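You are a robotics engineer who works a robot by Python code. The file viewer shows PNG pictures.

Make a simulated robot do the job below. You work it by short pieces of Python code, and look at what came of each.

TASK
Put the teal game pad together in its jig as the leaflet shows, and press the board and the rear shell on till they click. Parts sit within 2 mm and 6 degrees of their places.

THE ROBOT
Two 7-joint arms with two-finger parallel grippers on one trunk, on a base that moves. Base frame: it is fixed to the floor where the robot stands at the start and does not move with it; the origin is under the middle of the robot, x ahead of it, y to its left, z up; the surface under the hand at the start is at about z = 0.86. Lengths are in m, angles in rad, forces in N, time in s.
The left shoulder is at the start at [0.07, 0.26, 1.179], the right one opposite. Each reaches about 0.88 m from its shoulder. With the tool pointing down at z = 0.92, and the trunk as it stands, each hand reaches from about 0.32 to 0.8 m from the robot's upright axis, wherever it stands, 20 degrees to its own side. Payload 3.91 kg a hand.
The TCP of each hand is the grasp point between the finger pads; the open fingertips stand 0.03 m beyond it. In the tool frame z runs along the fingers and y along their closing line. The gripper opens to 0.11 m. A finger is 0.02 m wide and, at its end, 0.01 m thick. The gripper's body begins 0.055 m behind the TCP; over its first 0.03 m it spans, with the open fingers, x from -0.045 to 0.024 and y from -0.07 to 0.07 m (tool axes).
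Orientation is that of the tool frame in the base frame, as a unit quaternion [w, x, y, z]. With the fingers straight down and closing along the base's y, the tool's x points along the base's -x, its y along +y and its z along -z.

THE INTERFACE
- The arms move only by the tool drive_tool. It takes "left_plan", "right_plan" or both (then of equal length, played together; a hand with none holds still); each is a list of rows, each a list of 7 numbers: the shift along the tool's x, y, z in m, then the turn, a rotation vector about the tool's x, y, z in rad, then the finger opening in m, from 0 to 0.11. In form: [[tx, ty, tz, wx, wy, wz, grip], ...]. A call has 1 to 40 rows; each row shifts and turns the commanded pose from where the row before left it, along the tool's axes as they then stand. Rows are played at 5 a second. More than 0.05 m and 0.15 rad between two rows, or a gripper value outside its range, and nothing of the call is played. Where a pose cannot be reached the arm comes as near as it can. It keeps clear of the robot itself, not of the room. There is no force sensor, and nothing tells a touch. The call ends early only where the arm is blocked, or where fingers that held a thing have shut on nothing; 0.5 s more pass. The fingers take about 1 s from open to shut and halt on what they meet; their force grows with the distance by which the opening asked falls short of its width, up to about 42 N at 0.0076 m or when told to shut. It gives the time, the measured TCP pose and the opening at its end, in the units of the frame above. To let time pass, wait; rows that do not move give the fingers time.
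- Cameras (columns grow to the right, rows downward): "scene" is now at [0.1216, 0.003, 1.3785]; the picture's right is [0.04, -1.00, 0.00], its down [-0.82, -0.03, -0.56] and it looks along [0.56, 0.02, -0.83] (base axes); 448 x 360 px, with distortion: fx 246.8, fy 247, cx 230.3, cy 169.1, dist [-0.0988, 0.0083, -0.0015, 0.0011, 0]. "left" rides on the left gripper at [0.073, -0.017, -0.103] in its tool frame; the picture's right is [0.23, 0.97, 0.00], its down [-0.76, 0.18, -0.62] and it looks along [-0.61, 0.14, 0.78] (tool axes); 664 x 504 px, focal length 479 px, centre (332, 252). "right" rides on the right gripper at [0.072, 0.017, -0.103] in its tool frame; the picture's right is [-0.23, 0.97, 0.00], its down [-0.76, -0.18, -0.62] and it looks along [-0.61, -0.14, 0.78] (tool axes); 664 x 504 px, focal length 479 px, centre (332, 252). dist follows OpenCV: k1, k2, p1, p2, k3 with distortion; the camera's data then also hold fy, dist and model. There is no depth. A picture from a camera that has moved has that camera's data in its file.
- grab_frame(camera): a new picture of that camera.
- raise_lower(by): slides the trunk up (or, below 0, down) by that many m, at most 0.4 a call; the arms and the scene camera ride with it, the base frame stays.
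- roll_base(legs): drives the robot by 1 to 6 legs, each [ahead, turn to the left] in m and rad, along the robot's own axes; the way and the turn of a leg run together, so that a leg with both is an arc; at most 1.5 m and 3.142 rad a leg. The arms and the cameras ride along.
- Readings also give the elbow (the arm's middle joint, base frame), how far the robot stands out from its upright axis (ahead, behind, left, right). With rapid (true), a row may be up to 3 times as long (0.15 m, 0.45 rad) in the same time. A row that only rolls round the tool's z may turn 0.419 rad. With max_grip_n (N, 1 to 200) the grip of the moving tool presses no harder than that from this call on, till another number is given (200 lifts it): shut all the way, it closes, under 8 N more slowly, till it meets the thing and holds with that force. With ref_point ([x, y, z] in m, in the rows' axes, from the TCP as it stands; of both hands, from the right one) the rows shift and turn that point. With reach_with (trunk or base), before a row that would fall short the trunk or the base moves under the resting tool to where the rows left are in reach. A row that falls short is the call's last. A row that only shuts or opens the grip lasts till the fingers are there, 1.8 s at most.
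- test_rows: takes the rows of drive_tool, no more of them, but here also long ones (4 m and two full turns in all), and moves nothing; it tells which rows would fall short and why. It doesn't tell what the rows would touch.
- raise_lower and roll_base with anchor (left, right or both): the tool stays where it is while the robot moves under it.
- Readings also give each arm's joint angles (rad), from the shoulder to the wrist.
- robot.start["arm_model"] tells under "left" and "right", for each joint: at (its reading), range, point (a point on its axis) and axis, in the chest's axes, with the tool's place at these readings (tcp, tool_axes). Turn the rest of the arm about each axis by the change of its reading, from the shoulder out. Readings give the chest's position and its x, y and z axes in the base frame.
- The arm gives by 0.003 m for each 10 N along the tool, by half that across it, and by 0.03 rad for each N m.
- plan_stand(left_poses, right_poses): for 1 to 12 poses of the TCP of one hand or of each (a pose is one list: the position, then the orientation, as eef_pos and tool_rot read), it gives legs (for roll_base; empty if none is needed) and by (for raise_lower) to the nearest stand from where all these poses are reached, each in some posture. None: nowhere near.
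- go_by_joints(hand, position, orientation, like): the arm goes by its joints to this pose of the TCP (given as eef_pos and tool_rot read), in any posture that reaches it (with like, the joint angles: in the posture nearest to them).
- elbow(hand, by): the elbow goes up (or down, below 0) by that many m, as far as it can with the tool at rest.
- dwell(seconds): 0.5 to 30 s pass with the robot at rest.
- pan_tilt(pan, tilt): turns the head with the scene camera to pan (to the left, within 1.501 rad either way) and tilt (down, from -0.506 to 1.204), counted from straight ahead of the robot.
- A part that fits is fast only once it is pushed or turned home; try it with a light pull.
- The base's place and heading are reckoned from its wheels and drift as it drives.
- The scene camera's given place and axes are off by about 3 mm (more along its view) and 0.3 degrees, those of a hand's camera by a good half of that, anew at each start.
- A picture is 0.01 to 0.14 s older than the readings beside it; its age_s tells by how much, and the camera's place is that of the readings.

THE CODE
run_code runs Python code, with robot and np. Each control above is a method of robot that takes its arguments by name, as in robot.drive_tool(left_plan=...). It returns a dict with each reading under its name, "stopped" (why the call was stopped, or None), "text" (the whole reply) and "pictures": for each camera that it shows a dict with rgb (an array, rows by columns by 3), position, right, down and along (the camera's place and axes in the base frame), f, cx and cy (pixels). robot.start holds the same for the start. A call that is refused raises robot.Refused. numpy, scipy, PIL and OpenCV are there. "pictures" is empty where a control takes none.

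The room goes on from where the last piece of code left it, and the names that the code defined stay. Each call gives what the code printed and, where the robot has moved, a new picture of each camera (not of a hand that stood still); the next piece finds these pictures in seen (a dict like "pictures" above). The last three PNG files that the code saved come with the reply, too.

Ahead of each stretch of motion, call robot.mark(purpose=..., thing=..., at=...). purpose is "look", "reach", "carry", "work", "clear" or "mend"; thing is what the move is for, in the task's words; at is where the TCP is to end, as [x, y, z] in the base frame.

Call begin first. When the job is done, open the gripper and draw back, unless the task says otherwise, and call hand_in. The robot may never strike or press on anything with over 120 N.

Request:
begin()

```text
The code runs in /workdir/runs/start0.
t: 0.0
left_eef_pos: [0.3658, 0.1272, 1.1409]
left_tool_rot: [0.001, -0.002, 1.0, 0.001]
left_gripper_width: 0.1101
left_joint angles: [2.318, 0.387, -1.634, 2.236, -1.281, 0.675, -2.782]
left_elbow: [0.3374, 0.3768, 1.4269]
right_eef_pos: [0.3003, -0.0966, 1.1758]
right_tool_rot: [-0.001, 0.0, 1.0, 0.0]
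right_gripper_width: 0.1101
right_joint angles: [2.227, 0.291, -1.216, 2.32, -1.459, 0.813, -2.519]
right_elbow: [0.3576, -0.3399, 1.4135]
trunk travel left (down, up): [-0.689, 0.251]
robot x, y, heading: [0.0034, -0.0003, -0.004]
stands out: [0.441, 0.284, 0.439, 0.419]
chest position: [0.0003, -0.0003, 1.1783]
chest axes: [[1.0, 0.0, -0.0001], [0.0, 1.0, 0.0], [0.0001, 0.0, 1.0]]
head pan, tilt: [0.042, 0.97]
at 0 s; pictures: scene, right, left
```

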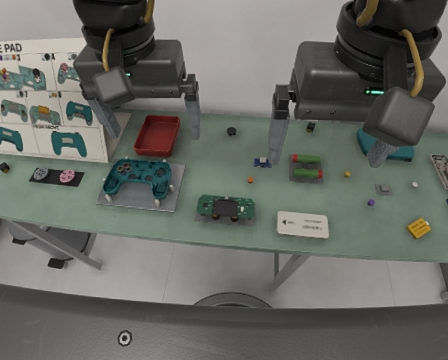

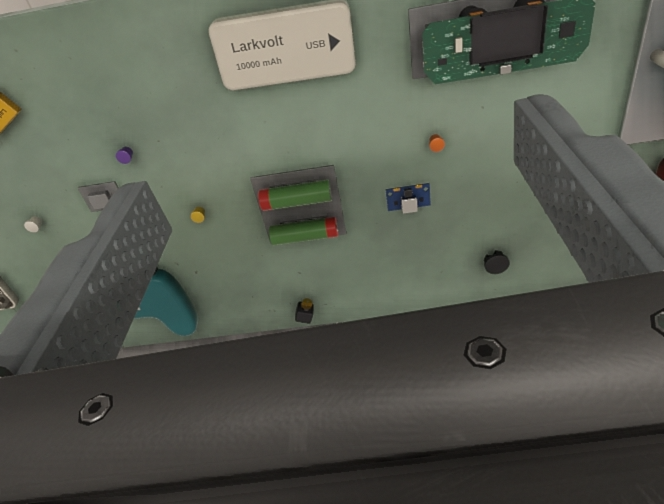

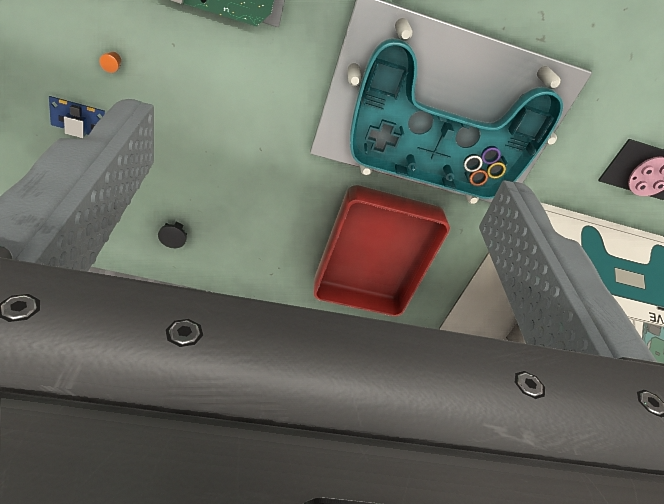

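```python
import cv2, numpy as np
from PIL import Image
print(robot.start.keys())
for k,v in robot.start['pictures'].items():
    print(k,{a:(b if a!='rgb' else b.shape) for a,b in v.items()})
print(robot.start['arm_model'])
def save(p,name,box=None,s=3):
    im=p['rgb'] if isinstance(p,dict) else p
    if box: im=im[box[1]:box[3],box[0]:box[2]]
    im=cv2.resize(np.ascontiguousarray(im),None,fx=s,fy=s,interpolation=cv2.INTER_CUBIC)
    Image.fromarray(im).save(name)
P0=robot.start['pictures']
save(P0['scene'],'s.png',s=3)
save(P0['left'],'l.png',s=2)
save(P0['right'],'r.png',s=2)
print([m for m in dir(robot) if not m.startswith('_')])
```

```text
dict_keys(['stopped', 'text', 't', 'left_eef_pos', 'left_tool_rot', 'left_gripper_width', 'left_joint angles', 'left_elbow', 'right_eef_pos', 'right_tool_rot', 'right_gripper_width', 'right_joint angles', 'right_elbow', 'trunk travel left (down, up)', 'robot x, y, heading', 'stands out', 'chest position', 'chest axes', 'head pan, tilt', 'pictures', 'arm_model'])
scene {'position': array([0.1216, 0.003 , 1.3785]), 'right': array([ 0.0413, -0.9991,  0.    ]), 'down': array([-0.8249, -0.0341, -0.5643]), 'along': array([ 0.5638,  0.0233, -0.8256]), 'f': 246.8, 'cx': 230.3, 'cy': 169.1, 'fy': 247.0, 'dist': array([-0.0988,  0.0083, -0.0015,  0.0011,  0.    ]), 'model': 'radial', 'age_s': 0.034, 'rgb': (360, 448, 3)}
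right {'position': array([ 0.2278, -0.0811,  1.2802]), 'right': array([ 2.243e-01,  9.745e-01, -3.000e-04]), 'down': array([ 0.7629, -0.1755,  0.6222]), 'along': array([ 0.6063, -0.1397, -0.7829]), 'f': 479.3, 'cx': 332.0, 'cy': 252.0, 'age_s': 0.018, 'rgb': (504, 664, 3)}
left {'position': array([0.2943, 0.1084, 1.2447]), 'right': array([-2.282e-01,  9.737e-01,  5.000e-04]), 'down': array([0.7612, 0.1781, 0.6236]), 'along': array([ 0.607 ,  0.1426, -0.7818]), 'f': 479.3, 'cx': 332.0, 'cy': 252.0, 'age_s': 0.049, 'rgb': (504, 664, 3)}
{'left': {'at': [2.31832, 0.38799, -1.63293, 2.23646, -1.2809, 0.67509, -2.78258], 'range': [[-1.15192, 2.96706], [-0.40143, 2.56563], [-2.56563, 2.56563], [0.03491, 2.51327], [-1.46608, 1.46608], [-2.00713, 2.00713], [-3.00197, 3.00197]], 'point': [[0.0698, 0.1878, 0.0001], [0.0698, 0.2601, 0.0001], [0.1469, 0.3031, 0.0715], [0.3366, 0.3746, 0.2448], [0.3202, 0.1433, 0.2125], [0.3656, 0.1263, 0.152], [0.3657, 0.1263, 0.097]], 'axis': [[0.0, -1.0, 0.0], [-0.6799, 0.0, 0.7333], [-0.6788, -0.3783, -0.6293], [0.6613, 0.0575, -0.7479], [-0.731, 0.273, -0.6254], [0.3502, 0.9367, -0.0005], [-0.0004, 0.0007, 1.0]], 'slides': [False, False, False, False, False, False, False], 'tcp': [0.3657, 0.1262, -0.038], 'tool_axes': [[-1.0, -0.0013, -0.0004], [-0.0013, 1.0, -0.0007], [0.0004, -0.0007, -1.0]]}, 'right': {'at': [2.22652, 0.2913, -1.21667, 2.32007, -1.45997, 0.81367, -2.51851], 'range': [[-1.15192, 2.96706], [-0.40143, 2.56563], [-2.56563, 2.56563], [0.03491, 2.51327], [-1.46608, 1.46608], [-2.00713, 2.00713], [-3.00197, 3.00197]], 'point': [[0.0698, -0.1878, 0.0001], [0.0698, -0.2602, 0.0001], [0.156, -0.2928, 0.0664], [0.3572, -0.341, 0.2347], [0.2548, -0.1305, 0.2395], [0.3005, -0.0976, 0.1863], [0.3005, -0.0976, 0.1313]], 'axis': [[0.0, -1.0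, 0.0], [0.6098, 0.0, -0.7926], [0.7592, -0.2872, 0.5841], [-0.6509, -0.3321, 0.6827], [0.5572, 0.4017, 0.7267], [-0.5845, 0.8114, -0.0004], [0.0001, -0.0004, -1.0]], 'slides': [False, False, False, False, False, False, False], 'tcp': [0.3005, -0.0976, -0.0037], 'tool_axes': [[-1.0, -0.0012, -0.0001], [-0.0012, 1.0, -0.0004], [0.0001, -0.0004, -1.0]]}}
['Refused', 'start']
at 0 s; pictures: s.png, l.png, r.png
```

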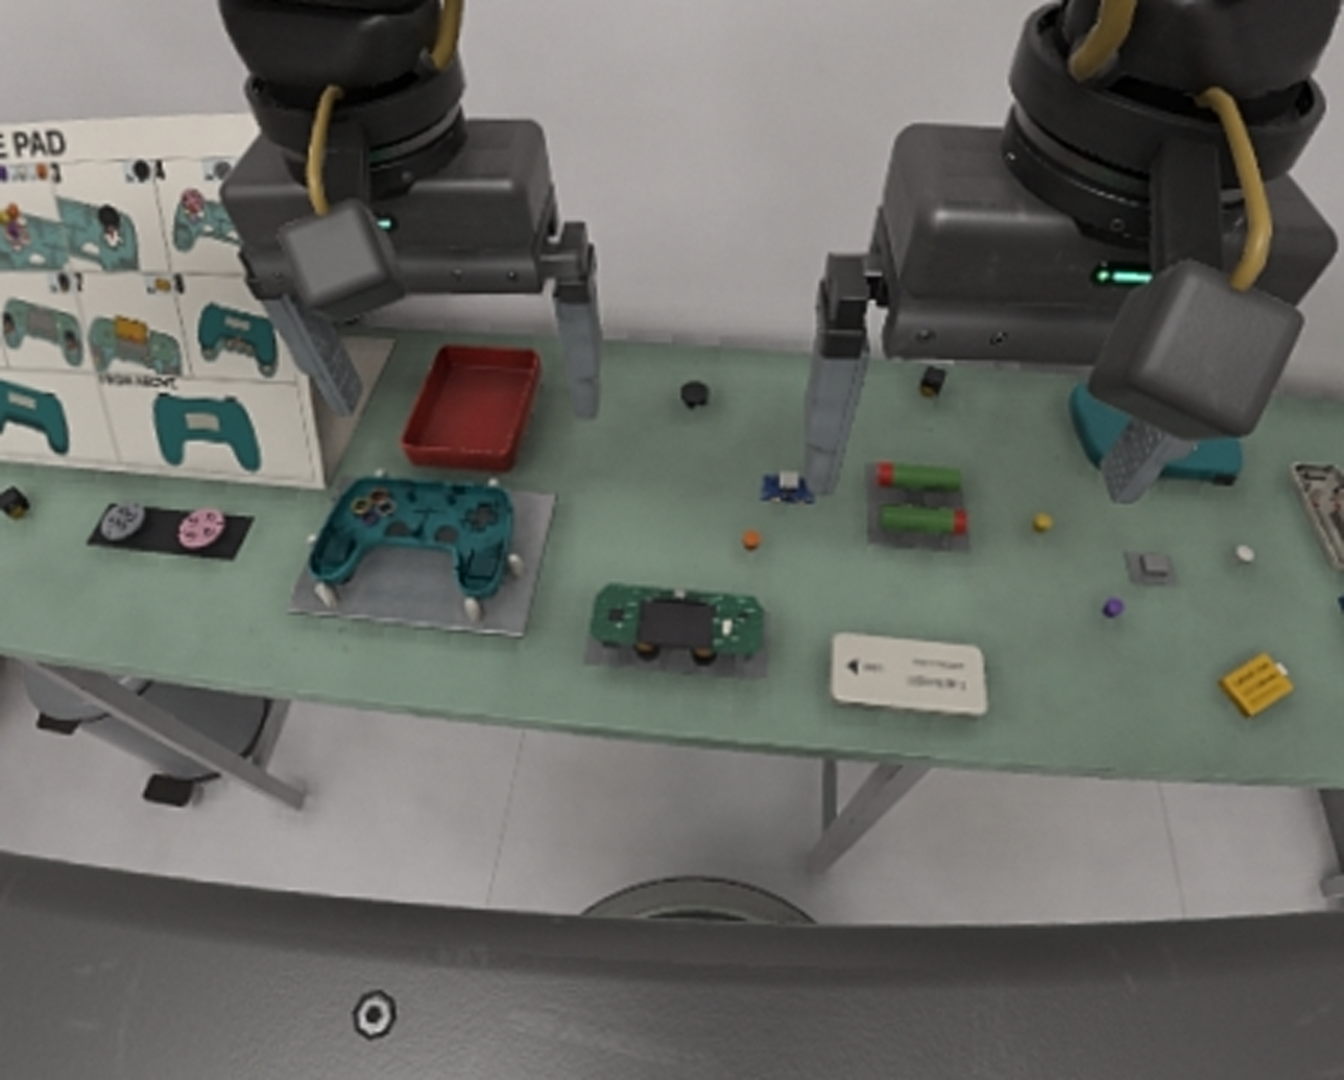

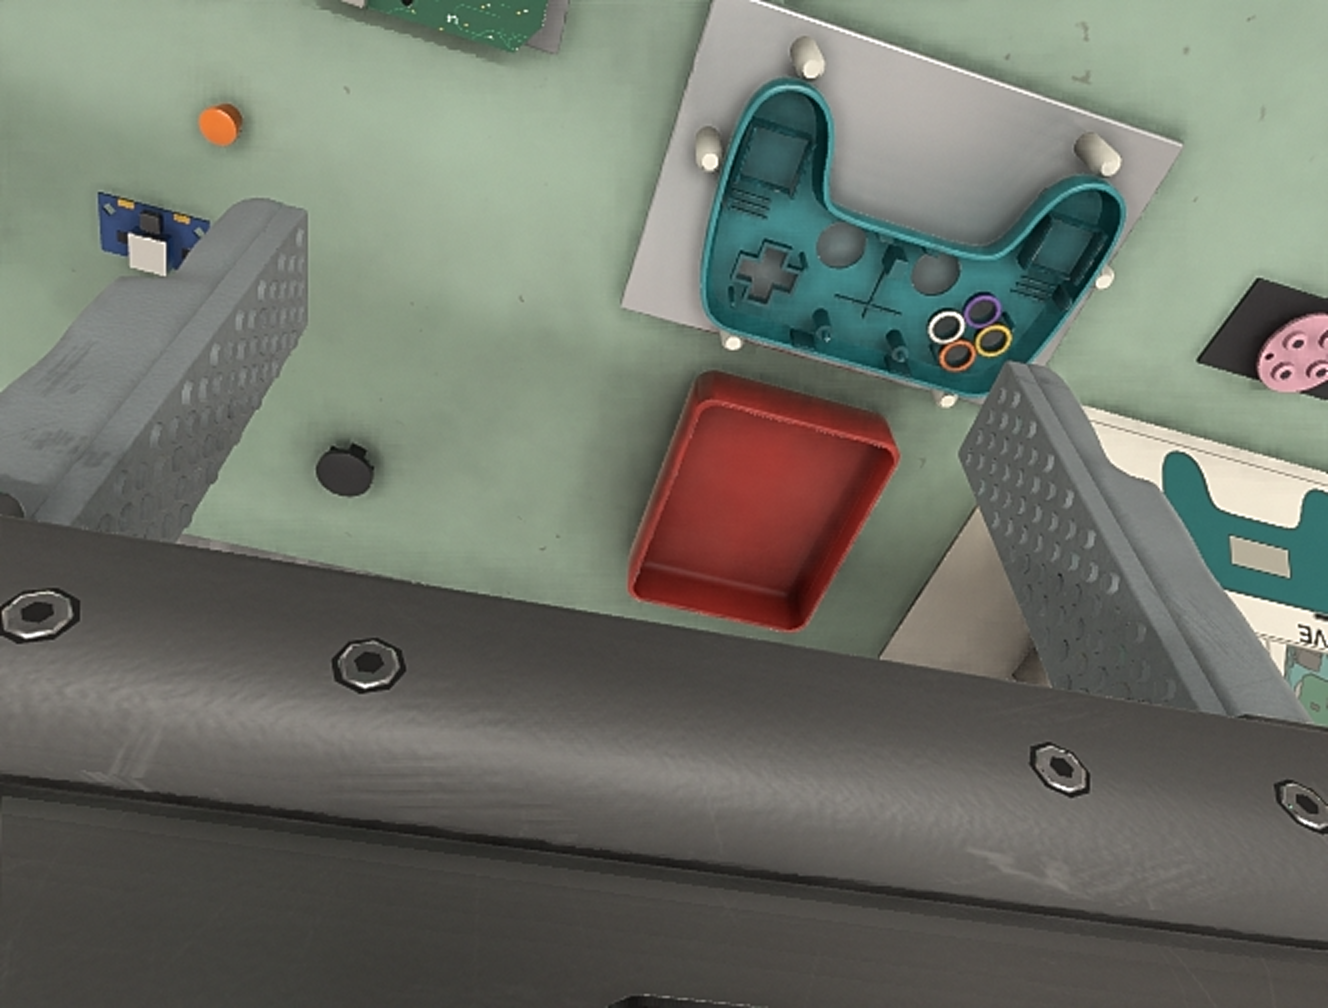

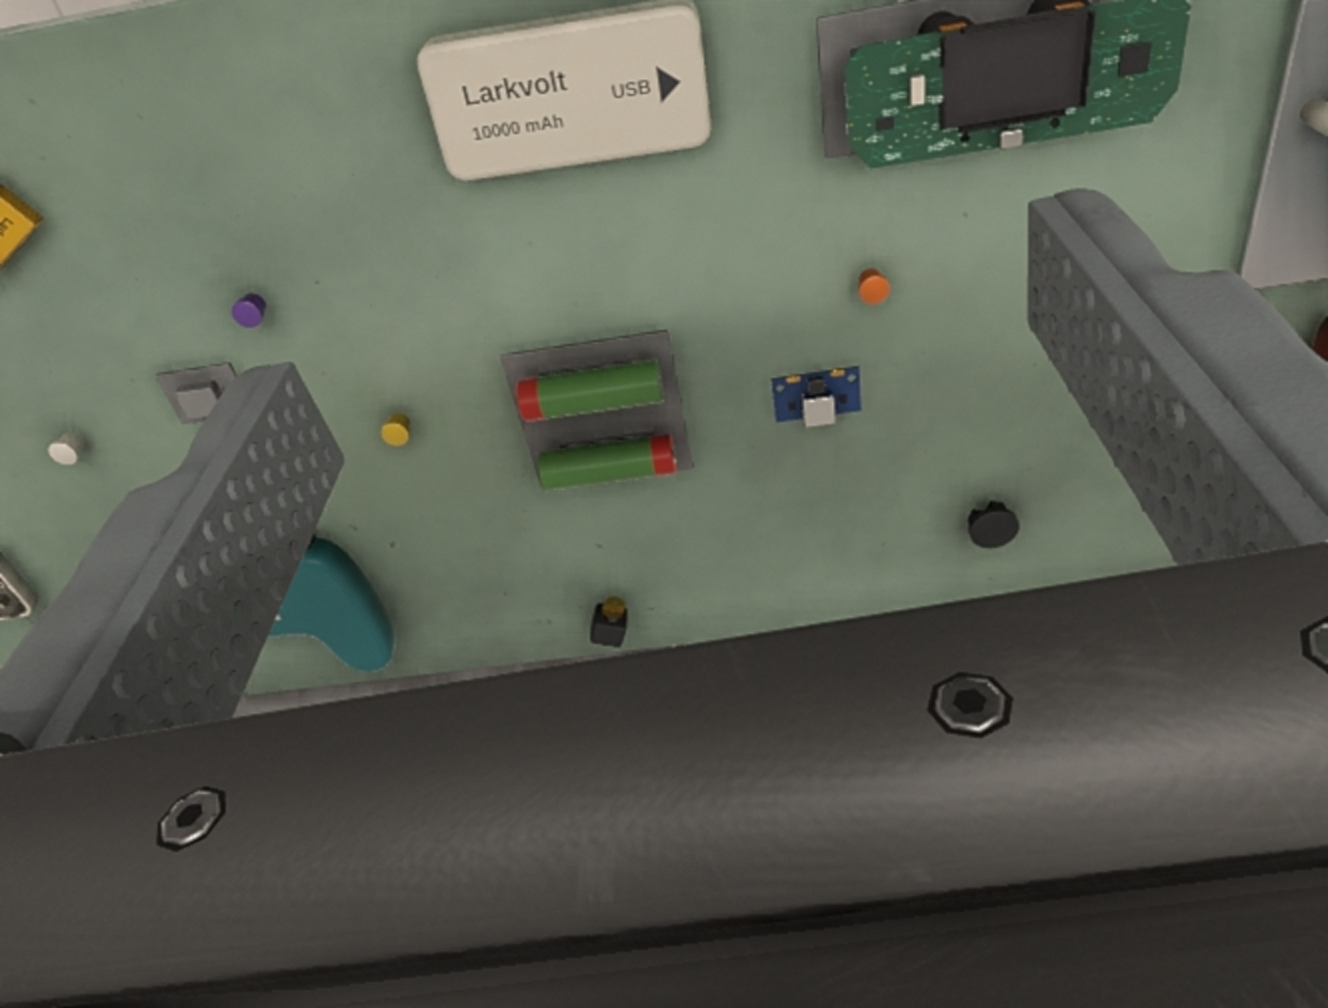

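```python
robot.mark(purpose="look", thing="leaflet", at=[0.3658,0.1272,1.1409])
r=robot.pan_tilt(pan=0.75,tilt=0.75)
print(r['text'])
S1=robot.grab_frame(camera='scene')
print(S1.keys())
S1=S1['pictures']['scene']
save(S1,'s.png',s=3)
```

```text
t: 1.5
left_eef_pos: [0.3659, 0.1272, 1.1409]
left_tool_rot: [0.001, -0.002, 1.0, 0.001]
left_gripper_width: 0.1101
left_joint angles: [2.318, 0.387, -1.634, 2.236, -1.281, 0.675, -2.782]
left_elbow: [0.3374, 0.3768, 1.4269]
right_eef_pos: [0.3003, -0.0966, 1.1758]
right_tool_rot: [-0.001, 0.0, 1.0, 0.0]
right_gripper_width: 0.1101
right_joint angles: [2.227, 0.291, -1.216, 2.32, -1.459, 0.813, -2.519]
right_elbow: [0.3576, -0.3399, 1.4135]
trunk travel left (down, up): [-0.689, 0.251]
robot x, y, heading: [0.0034, -0.0003, -0.004]
stands out: [0.441, 0.284, 0.439, 0.419]
chest position: [0.0003, -0.0003, 1.1783]
chest axes: [[1.0, 0.0, -0.0002], [0.0, 1.0, 0.0], [0.0002, 0.0, 1.0]]
head pan, tilt: [0.749, 0.749]
dict_keys(['stopped', 'text', 'taken', 'pictures'])
at 1 s; pictures: scene, s.png
```

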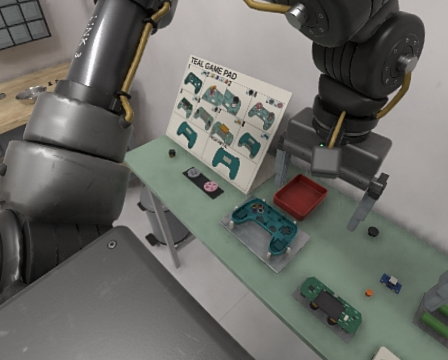

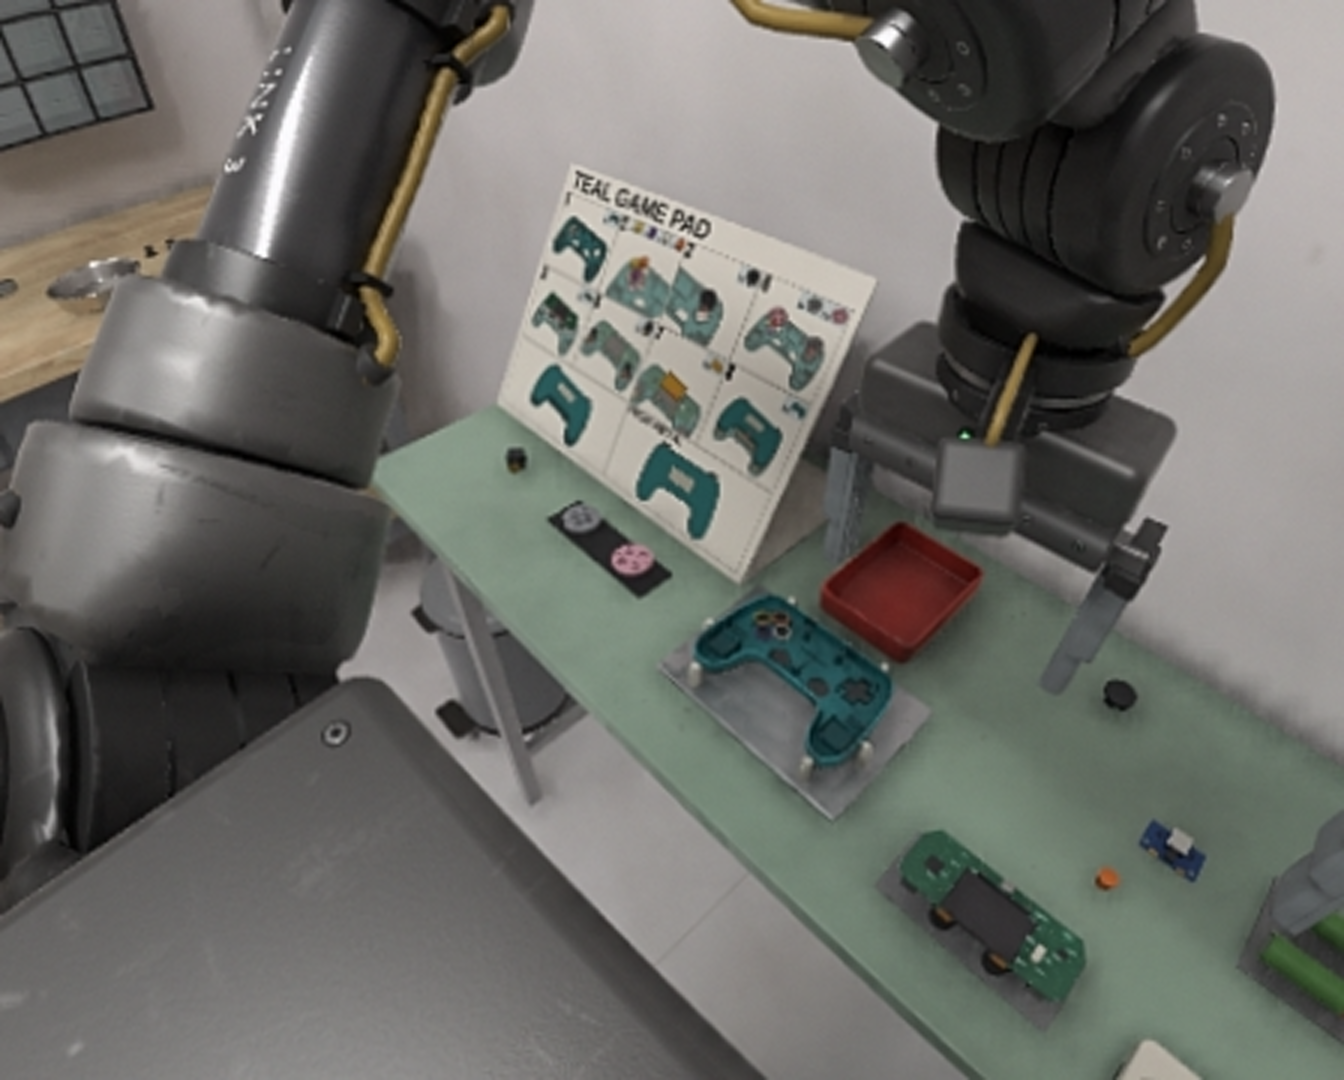

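```python
robot.mark(purpose="look", thing="parts on the right of the table", at=[0.3003,-0.0966,1.1758])
r=robot.pan_tilt(pan=-0.75,tilt=0.85)
S2=robot.grab_frame(camera='scene')['pictures']['scene']
save(S2,'s.png',s=3)
save(S1,'s1.png',box=(155,45,305,205),s=8)
```

```text
at 3 s; pictures: scene, s.png, s1.png
```

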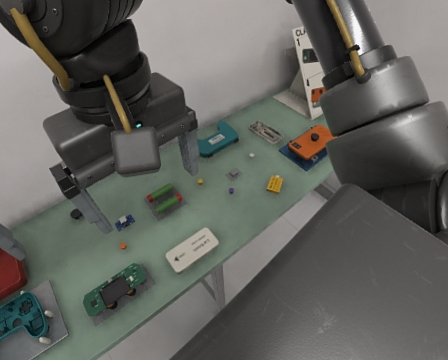

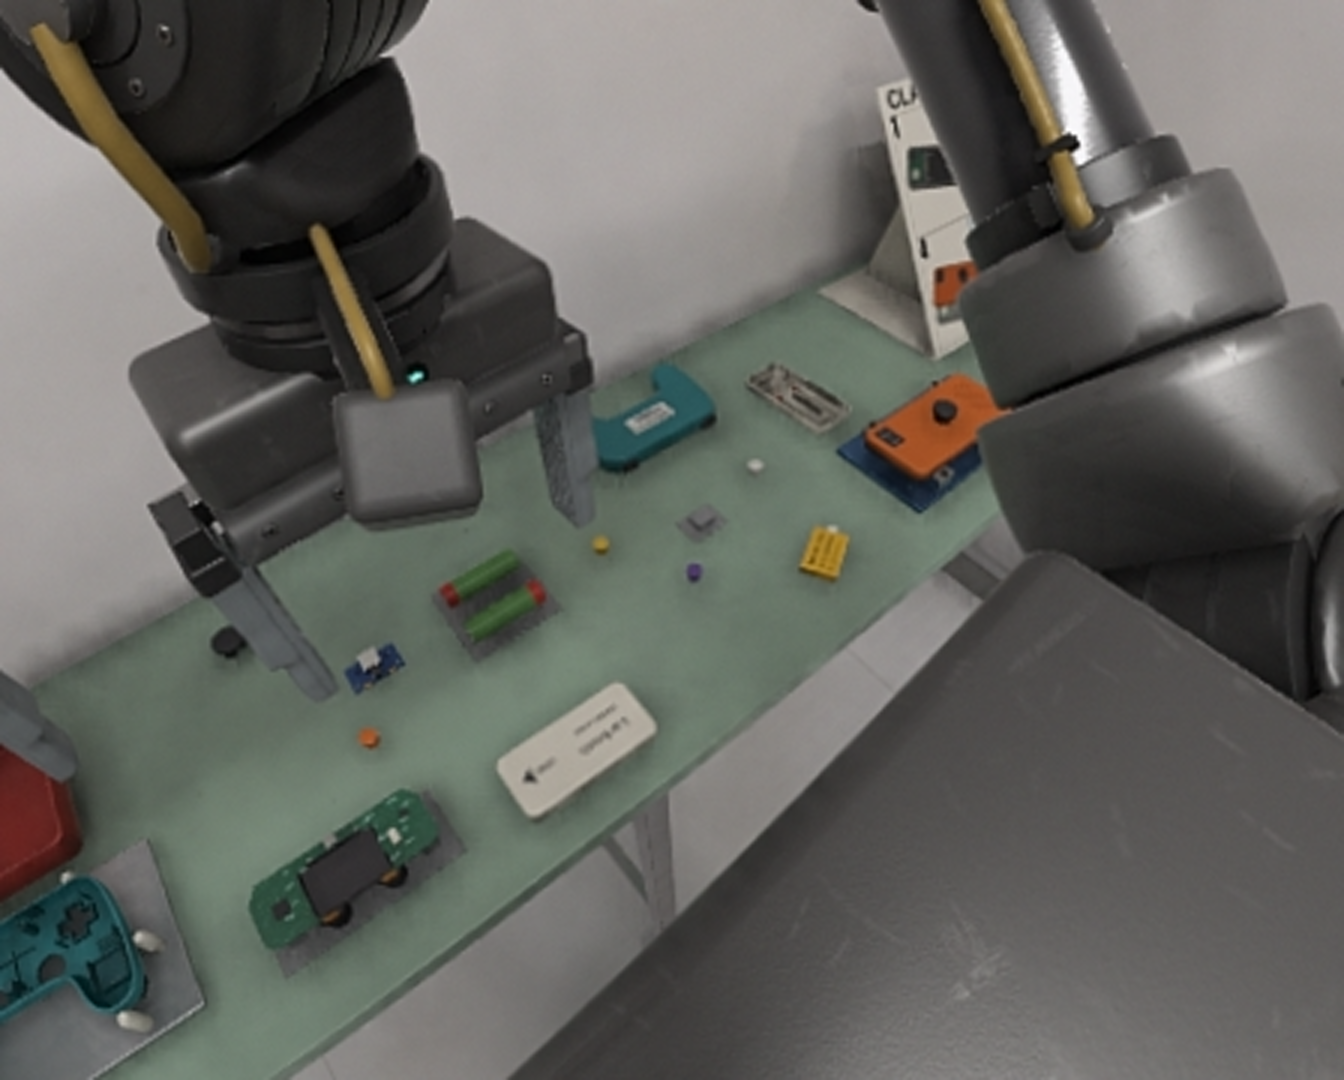

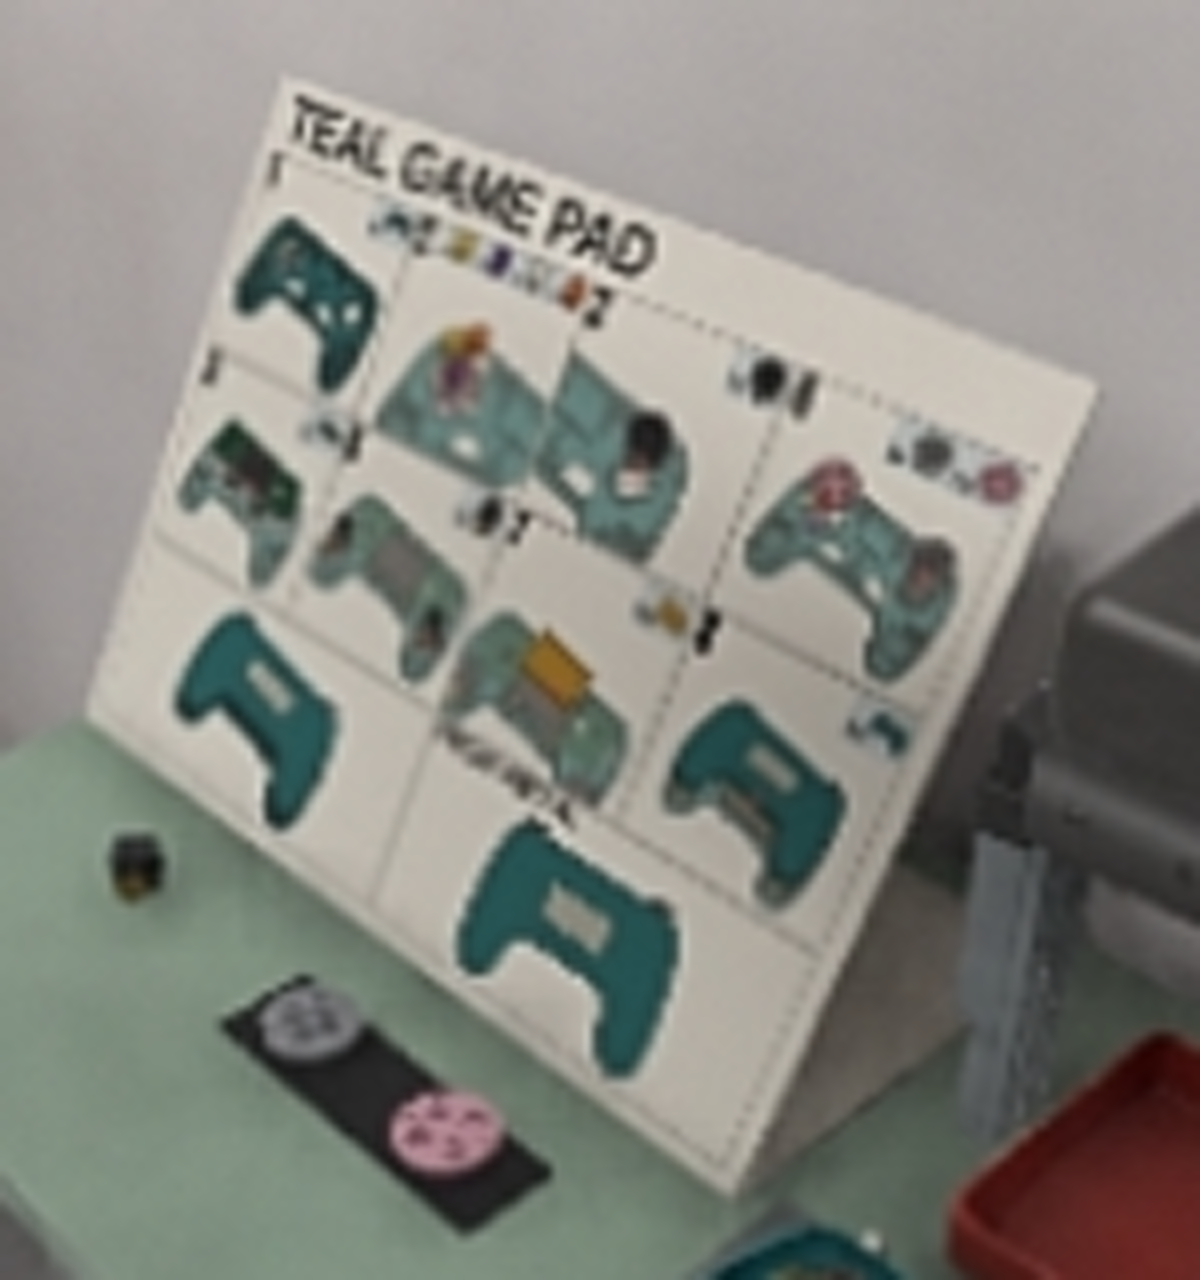

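```python
from scipy.spatial.transform import Rotation as Rot
def camR(p): return np.stack([p['right'],p['down'],p['along']],1).astype(float)
def camK(p): return np.array([[p['f'],0,p['cx']],[0,p.get('fy',p['f']),p['cy']],[0,0,1.]])
def ray(p,uv):
    uv=np.array(uv,float)
    if 'dist' in p:
        n=cv2.undistortPoints(uv.reshape(1,1,2),camK(p),np.array(p['dist'],float)).ravel()
    else: n=(uv-[p['cx'],p['cy']])/p['f']
    d=camR(p)@np.array([n[0],n[1],1]); return np.array(p['position'],float),d/np.linalg.norm(d)
def onz(p,uv,z):
    o,d=ray(p,uv); return o+d*(z-o[2])/d[2]
def proj(p,X):
    X=np.array(X,float); c=(X.reshape(-1,3)-p['position'])@camR(p)
    x=c[:,0]/c[:,2]; y=c[:,1]/c[:,2]
    if 'dist' in p:
        k1,k2,p1,p2,k3=p['dist']; r2=x*x+y*y; k=1+k1*r2+k2*r2*r2+k3*r2**3
        x,y=x*k+2*p1*x*y+p2*(r2+2*x*x), y*k+p1*(r2+2*y*y)+2*p2*x*y
    return np.stack([x*p['f']+p['cx'],y*p.get('fy',p['f'])+p['cy']],1).reshape(X.shape[:-1]+(2,))
def tri(obs):
    A=np.zeros((3,3));b=np.zeros(3)
    for p,uv in obs:
        o,d=ray(p,uv);M=np.eye(3)-np.outer(d,d);A+=M;b+=M@o
    X=np.linalg.solve(A,b)
    return X,[np.round(proj(p,X)-uv,1) for p,uv in obs]
def ortho(p,c,z,half,res=0.0002,name=None,grid=0.01,gain=1.0):
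    # top view: picture up = +x, picture left = +y
    hx,hy=(half,half) if np.isscalar(half) else half
    xs=np.arange(c[0]+hx,c[0]-hx,-res); ys=np.arange(c[1]+hy,c[1]-hy,-res)
    X,Y=np.meshgrid(xs,ys,indexing='ij')
    uv=proj(p,np.stack([X,Y,np.full_like(X,z)],-1)).astype(np.float32)
    im=cv2.remap(np.ascontiguousarray(p['rgb']),uv[...,0],uv[...,1],cv2.INTER_CUBIC)
    if gain!=1: im=(255*(im/255.)**(1/gain)).astype(np.uint8)
    if grid:
        for gx in np.arange(np.ceil((c[0]-hx)/grid),(c[0]+hx)/grid)*grid:
            r=int(round((c[0]+hx-gx)/res)); cv2.putText(im,'%.0f'%(gx*1000),(2,r+4),0,0.4,(255,255,0),1)
            for gy in np.arange(np.ceil((c[1]-hy)/grid),(c[1]+hy)/grid)*grid:
                q=int(round((c[1]+hy-gy)/res)); cv2.drawMarker(im,(q,r),(255,255,0),cv2.MARKER_CROSS,5,1)
        for gy in np.arange(np.ceil((c[1]-hy)/grid),(c[1]+hy)/grid)*grid:
            q=int(round((c[1]+hy-gy)/res)); cv2.putText(im,'%.0f'%(gy*1000),(q-12,12),0,0.4,(255,255,0),1)
    if name: Image.fromarray(im).save(name)
    return im
np.set_printoptions(precision=4,suppress=True,linewidth=150)
L0,R0,S0=P0['left'],P0['right'],P0['scene']
print('orange',tri([(L0,(108.7,62.3)),(R0,(437,144.3)),(S0,(250.3,179.5))]))
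print('dpad',tri([(L0,(172,235.3)),(R0,(496.7,263.3)),(S0,(231.3,130.3))]))
print('plate corner',tri([(L0,(311,152.5)),(R0,(620.5,144.5)),(S0,(185,164.5))]))
print('speck',tri([(L0,(173.5,45)),(R0,(482.5,107))]))
for n,uv in dict(bl=(166,135),br=(247,194)).items(): print(n,onz(S1,uv,0.86))
print('motorL',onz(S1,(172,153),0.868),'grey',onz(S1,(194,172),0.865),'pink',onz(S1,(211,186),0.865))
for n,uv in dict(yel=(200,181.5),pur=(231,190.7),wht=(251.7,155),bat=(275,184),rear=(216,139)).items(): print(n,onz(S2,uv,0.868))
print(ray(S1,(190.5,54.5)),ray(S1,(292,93)))
ortho(S0,(0.45,0),0.86,(0.25,0.65),res=0.001,name='o.png',grid=0.05)
```

```text
orange (array([ 0.4445, -0.0316,  0.8663]), [array([ 0.3, -1.7]), array([-1.4, -0.1]), array([-0.4, -0.7])])
dpad (array([0.6003, 0.0204, 0.8708]), [array([-0.4,  0.3]), array([-0.3, -0.8]), array([-0.1, -0.2])])
plate corner (array([0.4818, 0.1345, 0.8685]), [array([ 0.5, -2.1]), array([-1.5, -0.1]), array([-0.3, -0.8])])
speck (array([0.4234, 0.0143, 0.857 ]), [array([ 0.5, -1.6]), array([-0.1,  1.4])])
bl [0.5054 0.7555 0.86  ]
br [0.4884 0.3419 0.86  ]
motorL [0.4501 0.6426 0.868 ] grey [0.4417 0.5191 0.865 ] pink [0.4365 0.437  0.865 ]
yel [ 0.4653 -0.2753  0.868 ]
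pur [ 0.3861 -0.3155  0.868 ]
wht [ 0.4397 -0.4494  0.868 ]
bat [ 0.322  -0.4165  0.868 ]
rear [ 0.5652 -0.4183  0.868 ]
(array([0.111 , 0.0565, 1.3957]), array([ 0.5899,  0.7505, -0.298 ])) (array([0.111 , 0.0565, 1.3957]), array([ 0.802 ,  0.4249, -0.4198]))
at 3 s; pictures: o.png
```

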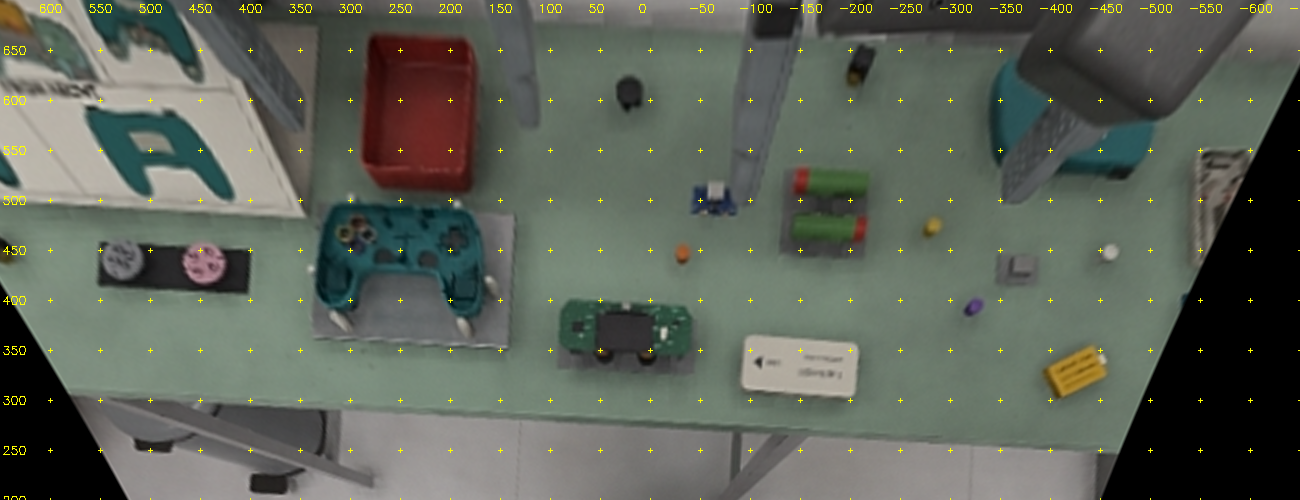

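```python
from scipy.spatial.transform import Slerp
from scipy.optimize import least_squares
def q2R(q): return Rot.from_quat([q[1],q[2],q[3],q[0]]).as_matrix()
def R2q(R):
    q=Rot.from_matrix(R).as_quat(); return [q[3],q[0],q[1],q[2]]
RD=np.diag([-1.,1,-1])
def Rz(a): return Rot.from_euler('z',a,degrees=True).as_matrix()
def Ry(a): return Rot.from_euler('y',a,degrees=True).as_matrix()
def Rx(a): return Rot.from_euler('x',a,degrees=True).as_matrix()
def down(yaw=0,tilt=0): return Rz(yaw)@Ry(-tilt)@RD
last=dict(r)
CMD={h:[np.array(last[h+'_eef_pos'],float),q2R(last[h+'_tool_rot']),0.11] for h in('left','right')}
print(last['left_tool_rot'],last['left_eef_pos'])
# camera in tool
CT={}
for h in('left','right'):
    Rt=q2R(robot.start[h+'_tool_rot']);pt=np.array(robot.start[h+'_eef_pos'])
    CT[h]=(Rt.T@(P0[h]['position']-pt),Rt.T@camR(P0[h])); print(h,CT[h])
AM=robot.start['arm_model']
def fk(h,q):
    m=AM[h];R=np.eye(3);t=np.zeros(3);pts=[]
    for i in range(7):
        a=np.array(m['axis'][i]);a=a/np.linalg.norm(a);p=np.array(m['point'][i])
        pts.append(R@p+t)
        Ri=Rot.from_rotvec(a*(q[i]-m['at'][i])).as_matrix()
        t=t+R@(p-Ri@p);R=R@Ri
    return R@np.array(m['tcp'])+t,R@np.array(m['tool_axes']).T,pts
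def vcam(h,p,R):
    c,Rc=CT[h];Rw=R@Rc
    return dict(position=p+R@c,right=Rw[:,0],down=Rw[:,1],along=Rw[:,2],f=479.3,cx=332.,cy=252.)
def mkpath(h,wps,v=0.04,w=0.13,blend=0.03,start=None,ease=True):
    """wps: list of (pos,R or None,grip or None[,speed]); smooth absolute poses"""
    p,R,g=start or CMD[h]
    P=[np.array(p,float)];Rs=[R];G=[g];V=[]
    for wp in wps:
        P.append(np.array(wp[0],float));Rs.append(Rs[-1] if wp[1] is None else wp[1]);G.append(G[-1] if wp[2] is None else wp[2]);V.append(wp[3] if len(wp)>3 else v)
    T=[0]
    for i in range(1,len(P)):
        d=np.linalg.norm(P[i]-P[i-1]);a=np.linalg.norm(Rot.from_matrix(Rs[i-1].T@Rs[i]).as_rotvec())
        T.append(T[-1]+max(d/V[i-1],a/w,0.5))
    T=np.array(T);P=np.array(P);sl=Slerp(T,Rot.from_matrix(Rs))
    def pos(t):
        f=lambda t:np.array([np.interp(t,T,P[:,k]) for k in range(3)])
        for i in range(1,len(P)-1):
            d0=np.linalg.norm(P[i]-P[i-1]);d1=np.linalg.norm(P[i+1]-P[i])
            if min(d0,d1)<1e-5: continue
            ta=T[i]-(T[i]-T[i-1])*min(0.4,blend/d0);tb=T[i]+(T[i+1]-T[i])*min(0.4,blend/d1)
            if ta<t<tb:
                s=0.5*(t-ta)/(T[i]-ta) if t<T[i] else 0.5+0.5*(t-T[i])/(tb-T[i])
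                return (1-s)**2*f(ta)+2*s*(1-s)*P[i]+s*s*f(tb)
        return f(t)
    if ease and T[-1]>2:
        n=int(np.ceil(T[-1]+1));st=np.ones(n);st[0]=.5;st[-1]=.5
    else: st=np.ones(int(np.ceil(T[-1]-1e-6)))
    ts=np.minimum(np.cumsum(st)/st.sum()*T[-1],T[-1])
    return [(pos(t),sl(t).as_matrix(),float(np.interp(t,T,G))) for t in ts]
def torows(h,path,start=None):
    p,R,g=start or CMD[h];rows=[]
    for p1,R1,g1 in path:
        d=p1-p;rv=Rot.from_matrix(R.T@R1).as_rotvec()
        n=int(max(1,np.ceil(np.linalg.norm(d)/0.0499),np.ceil(np.linalg.norm(rv)/0.1499)))
        for k in range(n):
            rows.append([float(x) for x in list(R.T@d/n)+list(rv/n)+[min(max(g1,0),0.11)]]);R=R@Rot.from_rotvec(rv/n).as_matrix()
        p,R=p1,R1
    return rows
LOG=[]
def report(h,r):
    pm=np.array(r[h+'_eef_pos']);Rm=q2R(r[h+'_tool_rot'])
    print(h,'t',r['t'],'pos',pm,'err mm',np.round((pm-CMD[h][0])*1000,1),'rot err deg',np.round(np.degrees(Rot.from_matrix(Rm@CMD[h][1].T).as_rotvec()),2),'w',r[h+'_gripper_width'],'q',r[h+'_joint angles'],'chest z',r['chest position'][2],'stopped',r['stopped'])
def go(h,wps,maxn=None,**k):
    global last
    path=mkpath(h,wps,**k);rows=torows(h,path)
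    assert len(rows)<=40,len(rows)
    kw={h+'_plan':rows}
    if maxn: kw['max_grip_n']=maxn
    r=robot.drive_tool(**kw);last=r;CMD[h]=list(path[-1]);report(h,r)
    if r['stopped']: print(r['text'])
    LOG.append((h,[np.copy(x) for x in CMD[h]],{a:b for a,b in r.items() if a!='pictures'}))
    return r
def test(h,wps,start=None):
    p,R,g=start or CMD[h];rows=[]
    for wp in wps:
        R1=R if wp[1] is None else wp[1]
        rows.append([float(x) for x in list(R.T@(np.array(wp[0])-p))+list(Rot.from_matrix(R.T@R1).as_rotvec())+[g]]);p,R=np.array(wp[0]),R1
    r=robot.test_rows(**{h+'_plan':rows});print(r['text']);return r
def snap(h,n=4):
    ps=[robot.grab_frame(camera=h)['pictures'][h] for i in range(n)]
    p=dict(ps[-1]);p['rgb']=np.round(np.mean([q['rgb'].astype(float) for q in ps],0)).astype(np.uint8)
    if h!='scene': p['tcp']=np.array(last[h+'_eef_pos']);p['Rt']=q2R(last[h+'_tool_rot']);p['w']=last[h+'_gripper_width'];p['cmd']=[np.copy(x) for x in CMD[h]]
    p['h']=h
    return p
LF=np.array([[0.664,0.76,1.117],[0.640,0.337,1.117],[0.488,0.342,0.86],[0.505,0.755,0.86]])
def lf(u,v): return (LF[0]*(1-u)+LF[1]*u)*(1-v)+(LF[3]*(1-u)+LF[2]*u)*v
for p,R in [((0.42,0.55,1.12),down(-5,28)),((0.40,0.55,1.14),down(0,28)@Rz(13))]:
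    c=vcam('left',np.array(p),R);print(c['position'],np.round(proj(c,[lf(0,.12),lf(1,.12),lf(1,.7),lf(0,.7),lf(0,1),lf(1,1)])).tolist())
    test('left',[(p,R,None)])
```

```text
[0.001, -0.002, 1.0, 0.001] [0.3658, 0.1272, 1.1409]
left (array([ 0.0714, -0.0183, -0.104 ]), array([[ 0.2243, -0.7632, -0.606 ],
       [ 0.9746,  0.1763,  0.1386],
       [ 0.001 , -0.6217,  0.7833]]))
right (array([ 0.0727,  0.0155, -0.1043]), array([[-0.2243, -0.7617, -0.6079],
       [ 0.9745, -0.1755, -0.1397],
       [-0.0001, -0.6237,  0.7817]]))
[0.307  0.5415 1.1783] [[582.0, 361.0], [-16.0, 270.0], [7.0, -6.0], [633.0, 122.0], [663.0, -15.0], [21.0, -164.0]]
left hand would fall short: row 1 (row 1: joint 5, 7 at its end (1 is at the shoulder); short by 0.315 m and 0.367 rad; another posture of the arm reaches the last pose; with reach_with the robot looks for a place from which the rows are in reach)
[0.2862 0.5482 1.1972] [[604.0, 305.0], [46.0, 296.0], [32.0, 50.0], [619.0, 70.0], [628.0, -65.0], [24.0, -90.0]]
left hand would fall short: row 1 (row 1: joint 5, 7 at its end (1 is at the shoulder); short by 0.32 m and 0.419 rad; another posture of the arm reaches the last pose; with reach_with the robot looks for a place from which the rows are in reach)
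at 3 s; pictures: scene
```

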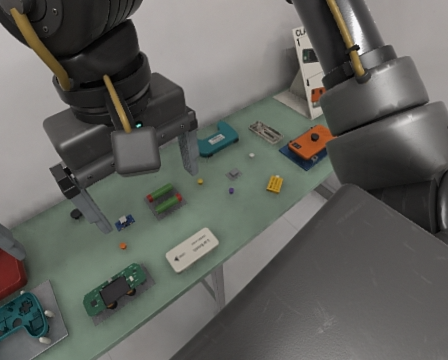

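```python
def ik(h,p,R,q0,chest=None,wreg=0.002,head=0):
    chest=np.array(last['chest position']) if chest is None else np.array(chest)
    rg=np.array(AM[h]['range']);Rc=Rz(head);pc=Rc.T@(np.array(p)-chest);R=Rc.T@R
    def f(q):
        t,Rt,_=fk(h,q);return np.r_[t-pc,0.2*Rot.from_matrix(Rt@R.T).as_rotvec(),wreg*(q-q0)]
    s=least_squares(f,np.clip(q0,rg[:,0]+0.031,rg[:,1]-0.031),bounds=(rg[:,0]+0.03,rg[:,1]-0.03),max_nfev=60)
    return s.x,np.linalg.norm(s.fun[:6])
qL=np.array(last['left_joint angles']);qR=np.array(last['right_joint angles'])
for n,p in dict(jigbtn=(0.465,0.29,0.91),jigdpad=(0.455,0.19,0.91),orange=(0.4445,-0.03,0.90),dpad=(0.6,0.02,0.9),pink=(0.4365,0.437,0.9),motorL=(0.45,0.64,0.9),yel=(0.465,-0.275,0.9),pur=(0.386,-0.316,0.9),wht=(0.44,-0.45,0.9),bat=(0.322,-0.417,0.9),rear=(0.565,-0.418,0.9),motorR=(0.63,-0.21,0.9)).items():
    for h,q in(('left',qL),('right',qR)):
        for yaw in ([0,90] if h=='left' else [0,-90]):
            x,e=ik(h,p,down(yaw),q)
            print(n,h,yaw,np.round(x,2),'%.4f'%e)
```

```text
jigbtn left 0 [ 2.14  0.39 -2.54  2.2  -0.83 -0.02 -2.97] 0.0528
jigbtn left 90 [ 1.84  0.73 -2.    2.05 -1.26  0.07 -1.86] 0.0000
jigbtn right 0 [ 1.67 -0.37 -1.78  1.25 -1.    0.1  -2.97] 0.0964
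jigbtn right -90 [ 1.55 -0.37 -1.61  1.17 -1.17 -0.04 -1.61] 0.0938
jigdpad left 0 [ 2.15  0.2  -2.54  2.12 -0.64  0.11 -2.97] 0.0136
jigdpad left 90 [ 1.8   0.48 -1.93  2.07 -1.25  0.06 -1.58] 0.0000
jigdpad right 0 [ 1.74 -0.37 -1.83  1.3  -1.16  0.2  -2.97] 0.0350
jigdpad right -90 [ 1.6  -0.37 -1.63  1.19 -1.39  0.04 -1.57] 0.0320
orange left 0 [ 1.83 -0.12 -1.98  1.72 -1.1   0.2  -2.89] 0.0000
orange left 90 [ 1.74 -0.09 -1.84  1.69 -1.27  0.13 -1.37] 0.0000
orange right 0 [ 1.72  0.07 -1.82  1.84 -1.3   0.08 -2.95] 0.0000
orange right -90 [ 1.65  0.08 -1.72  1.83 -1.41  0.04 -1.4 ] 0.0000
dpad left 0 [ 1.97 -0.21 -2.54  1.34 -0.56  0.55 -2.97] 0.0200
dpad left 90 [ 1.72 -0.1  -2.01  1.05 -1.25  0.35 -1.96] 0.0000
dpad right 0 [ 1.95 -0.29 -2.54  1.22 -0.57  0.63 -2.97] 0.0147
dpad right -90 [ 1.7  -0.23 -2.    0.88 -1.28  0.39 -2.01] 0.0001
pink left 0 [ 1.92  0.84 -2.21  2.38 -1.44 -0.31 -2.97] 0.1004
pink left 90 [ 1.9   1.09 -2.09  1.99 -1.3   0.04 -2.28] 0.0000
pink right 0 [ 1.52 -0.37 -1.72  1.27 -0.78 -0.07 -2.97] 0.1921
pink right -90 [ 1.36 -0.37 -1.55  1.21 -0.9  -0.23 -1.72] 0.1884
motorL left 0 [ 1.98  0.95 -2.54  2.17 -1.44 -0.6  -2.97] 0.1956
motorL left 90 [ 2.11  1.16 -2.52  1.37 -1.17  0.29 -2.97] 0.0001
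motorL right 0 [ 1.41 -0.37 -1.72  1.23 -0.49 -0.11 -2.97] 0.3492
motorL right -90 [ 1.16 -0.37 -1.53  1.2  -0.54 -0.34 -2.01] 0.3416
yel left 0 [ 1.67 -0.37 -1.8   1.26 -1.02  0.1  -2.97] 0.0874
yel left 90 [ 1.53 -0.37 -1.61  1.16 -1.21 -0.05 -1.62] 0.0842
yel right 0 [ 2.12  0.36 -2.54  2.18 -0.8  -0.02 -2.97] 0.0473
yel right -90 [ 1.66  0.72 -1.75  2.03 -1.44  0.   -1.84] 0.0000
pur left 0 [ 1.52 -0.37 -1.62  1.37 -1.11 -0.08 -2.97] 0.1083
pur left 90 [ 1.48 -0.37 -1.58  1.35 -1.15 -0.11 -1.46] 0.1080
pur right 0 [ 1.76  0.78 -1.9   2.46 -1.44 -0.13 -2.97] 0.0329
pur right -90 [ 1.68  0.91 -1.78  2.34 -1.44 -0.04 -1.71] 0.0000
wht left 0 [ 1.52 -0.37 -1.72  1.27 -0.75 -0.07 -2.97] 0.2012
wht left 90 [ 1.34 -0.37 -1.54  1.2  -0.87 -0.24 -1.75] 0.1971
wht right 0 [ 1.93  0.84 -2.24  2.37 -1.44 -0.33 -2.97] 0.1068
wht right -90 [ 1.72  1.14 -1.83  1.94 -1.44  0.02 -2.35] 0.0000
bat left 0 [ 1.38 -0.37 -1.6   1.45 -0.93 -0.2  -2.97] 0.1786
bat left 90 [ 1.31 -0.37 -1.55  1.42 -0.96 -0.26 -1.52] 0.1779
bat right 0 [ 1.87  0.91 -2.17  2.48 -1.44 -0.15 -2.97] 0.0706
bat right -90 [ 1.82  1.29 -1.93  2.44 -1.44 -0.05 -2.  ] 0.0000
rear left 0 [ 1.63 -0.37 -1.91  1.08 -0.61  0.11 -2.97] 0.1986
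rear left 90 [ 1.4  -0.37 -1.55  0.98 -0.86 -0.19 -1.93] 0.1909
rear right 0 [ 2.05  0.51 -2.54  1.96 -1.02 -0.15 -2.97] 0.1328
rear right -90 [ 1.72  0.8  -1.9   1.43 -1.36  0.13 -2.52] 0.0000
motorR left 0 [ 1.8  -0.37 -2.32  0.96 -0.55  0.52 -2.97] 0.0916
motorR left 90 [ 1.62 -0.37 -1.86  0.76 -1.06  0.2  -1.92] 0.0847
motorR right 0 [ 2.01  0.14 -2.54  1.6  -0.7   0.26 -2.97] 0.0804
motorR right -90 [ 1.7   0.3  -1.93  1.17 -1.32  0.23 -2.26] 0.0000
at 3 s; pictures: none, as the robot has not moved
```

```python
def ikm(h,p,R,q0,chest=None,head=0):
    chest=np.array(last['chest position']) if chest is None else np.array(chest)
    rg=np.array(AM[h]['range']);Rc=Rz(head);pc=Rc.T@(np.array(p)-chest);R=Rc.T@R
    def f(q):
        t,Rt,_=fk(h,q);m=np.minimum(q-rg[:,0],rg[:,1]-q)
        return np.r_[t-pc,0.2*Rot.from_matrix(Rt@R.T).as_rotvec(),0.0005*(q-q0),0.01*np.maximum(0,0.4-m)]
    s=least_squares(f,np.clip(q0,rg[:,0]+0.031,rg[:,1]-0.031),bounds=(rg[:,0]+0.01,rg[:,1]-0.01),max_nfev=60)
    q=s.x;m=np.minimum(q-rg[:,0],rg[:,1]-q)
    return q,np.linalg.norm(s.fun[:6]),m.min(),m.argmin()+1
PT=dict(jigbtn=(0.465,0.29,0.91),jigmR=(0.41,0.18,0.91),jigmL=(0.41,0.31,0.91),orange=(0.4445,-0.03,0.895),dpad=(0.6,0.02,0.895),board=(0.37,0.025,0.91),pink=(0.4365,0.437,0.895),motorL=(0.45,0.64,0.895),yel=(0.465,-0.275,0.895),pur=(0.386,-0.316,0.895),wht=(0.44,-0.45,0.895),bat=(0.322,-0.417,0.895),rear=(0.565,-0.418,0.895),motorR=(0.63,-0.21,0.895))
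for head in (22,30):
  print('head',head)
  for n,p in PT.items():
    for h,q in(('left',qL),('right',qR)):
        if h=='left' and p[1]<0.1: continue
        if h=='right' and p[1]>0.35: continue
        q=q.copy();q[6]=-1.5
        x,e,m,j=ikm(h,p,down(90 if h=='left' else -90),q,head=head)
        print(' ',n,h,np.round(x,2),'%.4f margin %.2f j%d'%(e,m,j))
```

```text
head 22
  jigbtn left [ 1.87  0.14 -2.11  1.61 -1.07  0.27 -2.07] 0.0000 margin 0.40 j5
  jigbtn right [ 1.81 -0.36 -2.11  1.07 -1.11  0.49 -1.28] 0.0002 margin 0.04 j2
  jigmR left [ 1.88 -0.01 -2.01  1.83 -1.07  0.19 -1.7 ] 0.0000 margin 0.39 j2
  jigmR right [ 1.87 -0.08 -1.99  1.76 -1.09  0.21 -0.93] 0.0000 margin 0.32 j2
  jigmL left [ 1.89  0.27 -2.1   1.86 -1.07  0.18 -1.98] 0.0000 margin 0.40 j5
  jigmL right [ 1.71 -0.39 -1.84  1.06 -1.34  0.27 -1.29] 0.0028 margin 0.01 j2
  orange right [ 1.89  0.44 -2.13  2.27 -1.07 -0.03 -1.02] 0.0001 margin 0.24 j4
  dpad right [ 1.85  0.37 -2.17  1.61 -1.07  0.24 -1.53] 0.0000 margin 0.40 j5
  board right [ 1.96  0.17 -2.09  2.36 -0.99 -0.03 -0.67] 0.0001 margin 0.15 j4
  pink left [ 1.85  0.44 -2.18  1.59 -1.08  0.24 -2.39] 0.0000 margin 0.39 j5
  motorL left [ 1.79  0.46 -2.46  0.92 -1.01  0.61 -2.97] 0.0004 margin 0.04 j7
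  yel right [ 2.06  1.27 -2.27  2.38 -1.31 -0.07 -1.7 ] 0.0002 margin 0.13 j4
  pur right [ 2.38  1.51 -2.56  2.5  -1.42 -0.03 -1.79] 0.0241 margin 0.01 j4
  wht right [ 0.52  1.9  -0.95  2.17 -1.08  0.01 -2.38] 0.0000 margin 0.34 j4
  bat right [-0.29  2.28 -1.13  2.5  -0.06 -0.24 -2.46] 0.0067 margin 0.01 j4
  rear right [ 2.09  1.46 -2.23  1.77 -1.42  0.03 -2.46] 0.0002 margin 0.04 j5
  motorR right [ 1.92  0.9  -2.23  1.73 -1.16  0.15 -1.97] 0.0000 margin 0.30 j5
head 30
  jigbtn left [ 1.85 -0.05 -2.09  1.42 -1.08  0.35 -2.18] 0.0000 margin 0.35 j2
  jigbtn right [ 1.83 -0.15 -2.08  1.31 -1.1   0.39 -1.14] 0.0001 margin 0.25 j2
  jigmR left [ 1.86 -0.16 -1.97  1.67 -1.1   0.24 -1.84] 0.0001 margin 0.24 j2
  jigmR right [ 1.88  0.07 -2.02  1.92 -1.07  0.16 -0.81] 0.0000 margin 0.40 j5
  jigmL left [ 1.87  0.09 -2.07  1.69 -1.07  0.24 -2.08] 0.0000 margin 0.40 j5
  jigmL right [ 1.83 -0.23 -2.04  1.35 -1.11  0.36 -1.02] 0.0001 margin 0.17 j2
  orange right [ 1.92  0.6  -2.18  2.41 -1.08 -0.1  -0.92] 0.0002 margin 0.10 j4
  dpad right [ 1.88  0.58 -2.18  1.77 -1.09  0.17 -1.46] 0.0000 margin 0.38 j5
  board right [ 1.99  0.26 -2.18  2.49 -0.95 -0.11 -0.55] 0.0002 margin 0.02 j4
  pink left [ 1.82  0.22 -2.17  1.4  -1.07  0.33 -2.47] 0.0000 margin 0.40 j3
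  motorL left [ 1.71  0.18 -2.56  0.64 -0.96  0.81 -2.99] 0.0042 margin 0.01 j7
  yel right [ 2.41  1.51 -2.56  2.47 -1.46 -0.08 -1.68] 0.0059 margin 0.01 j5
  pur right [ 2.25  1.55 -2.56  2.5  -1.46 -0.1  -1.68] 0.0587 margin 0.01 j3
  wht right [ 0.94  2.07 -1.41  2.19 -1.07  0.01 -2.47] 0.0000 margin 0.32 j4
  bat right [ 0.03  2.25 -1.57  2.5  -0.03 -0.24 -2.61] 0.0035 margin 0.01 j4
  rear right [ 0.27  1.85 -0.72  1.87 -1.08  0.13 -2.42] 0.0000 margin 0.39 j5
  motorR right [ 2.    1.15 -2.26  1.85 -1.24  0.09 -1.96] 0.0001 margin 0.22 j5
at 3 s; pictures: none, as the robot has not moved
```

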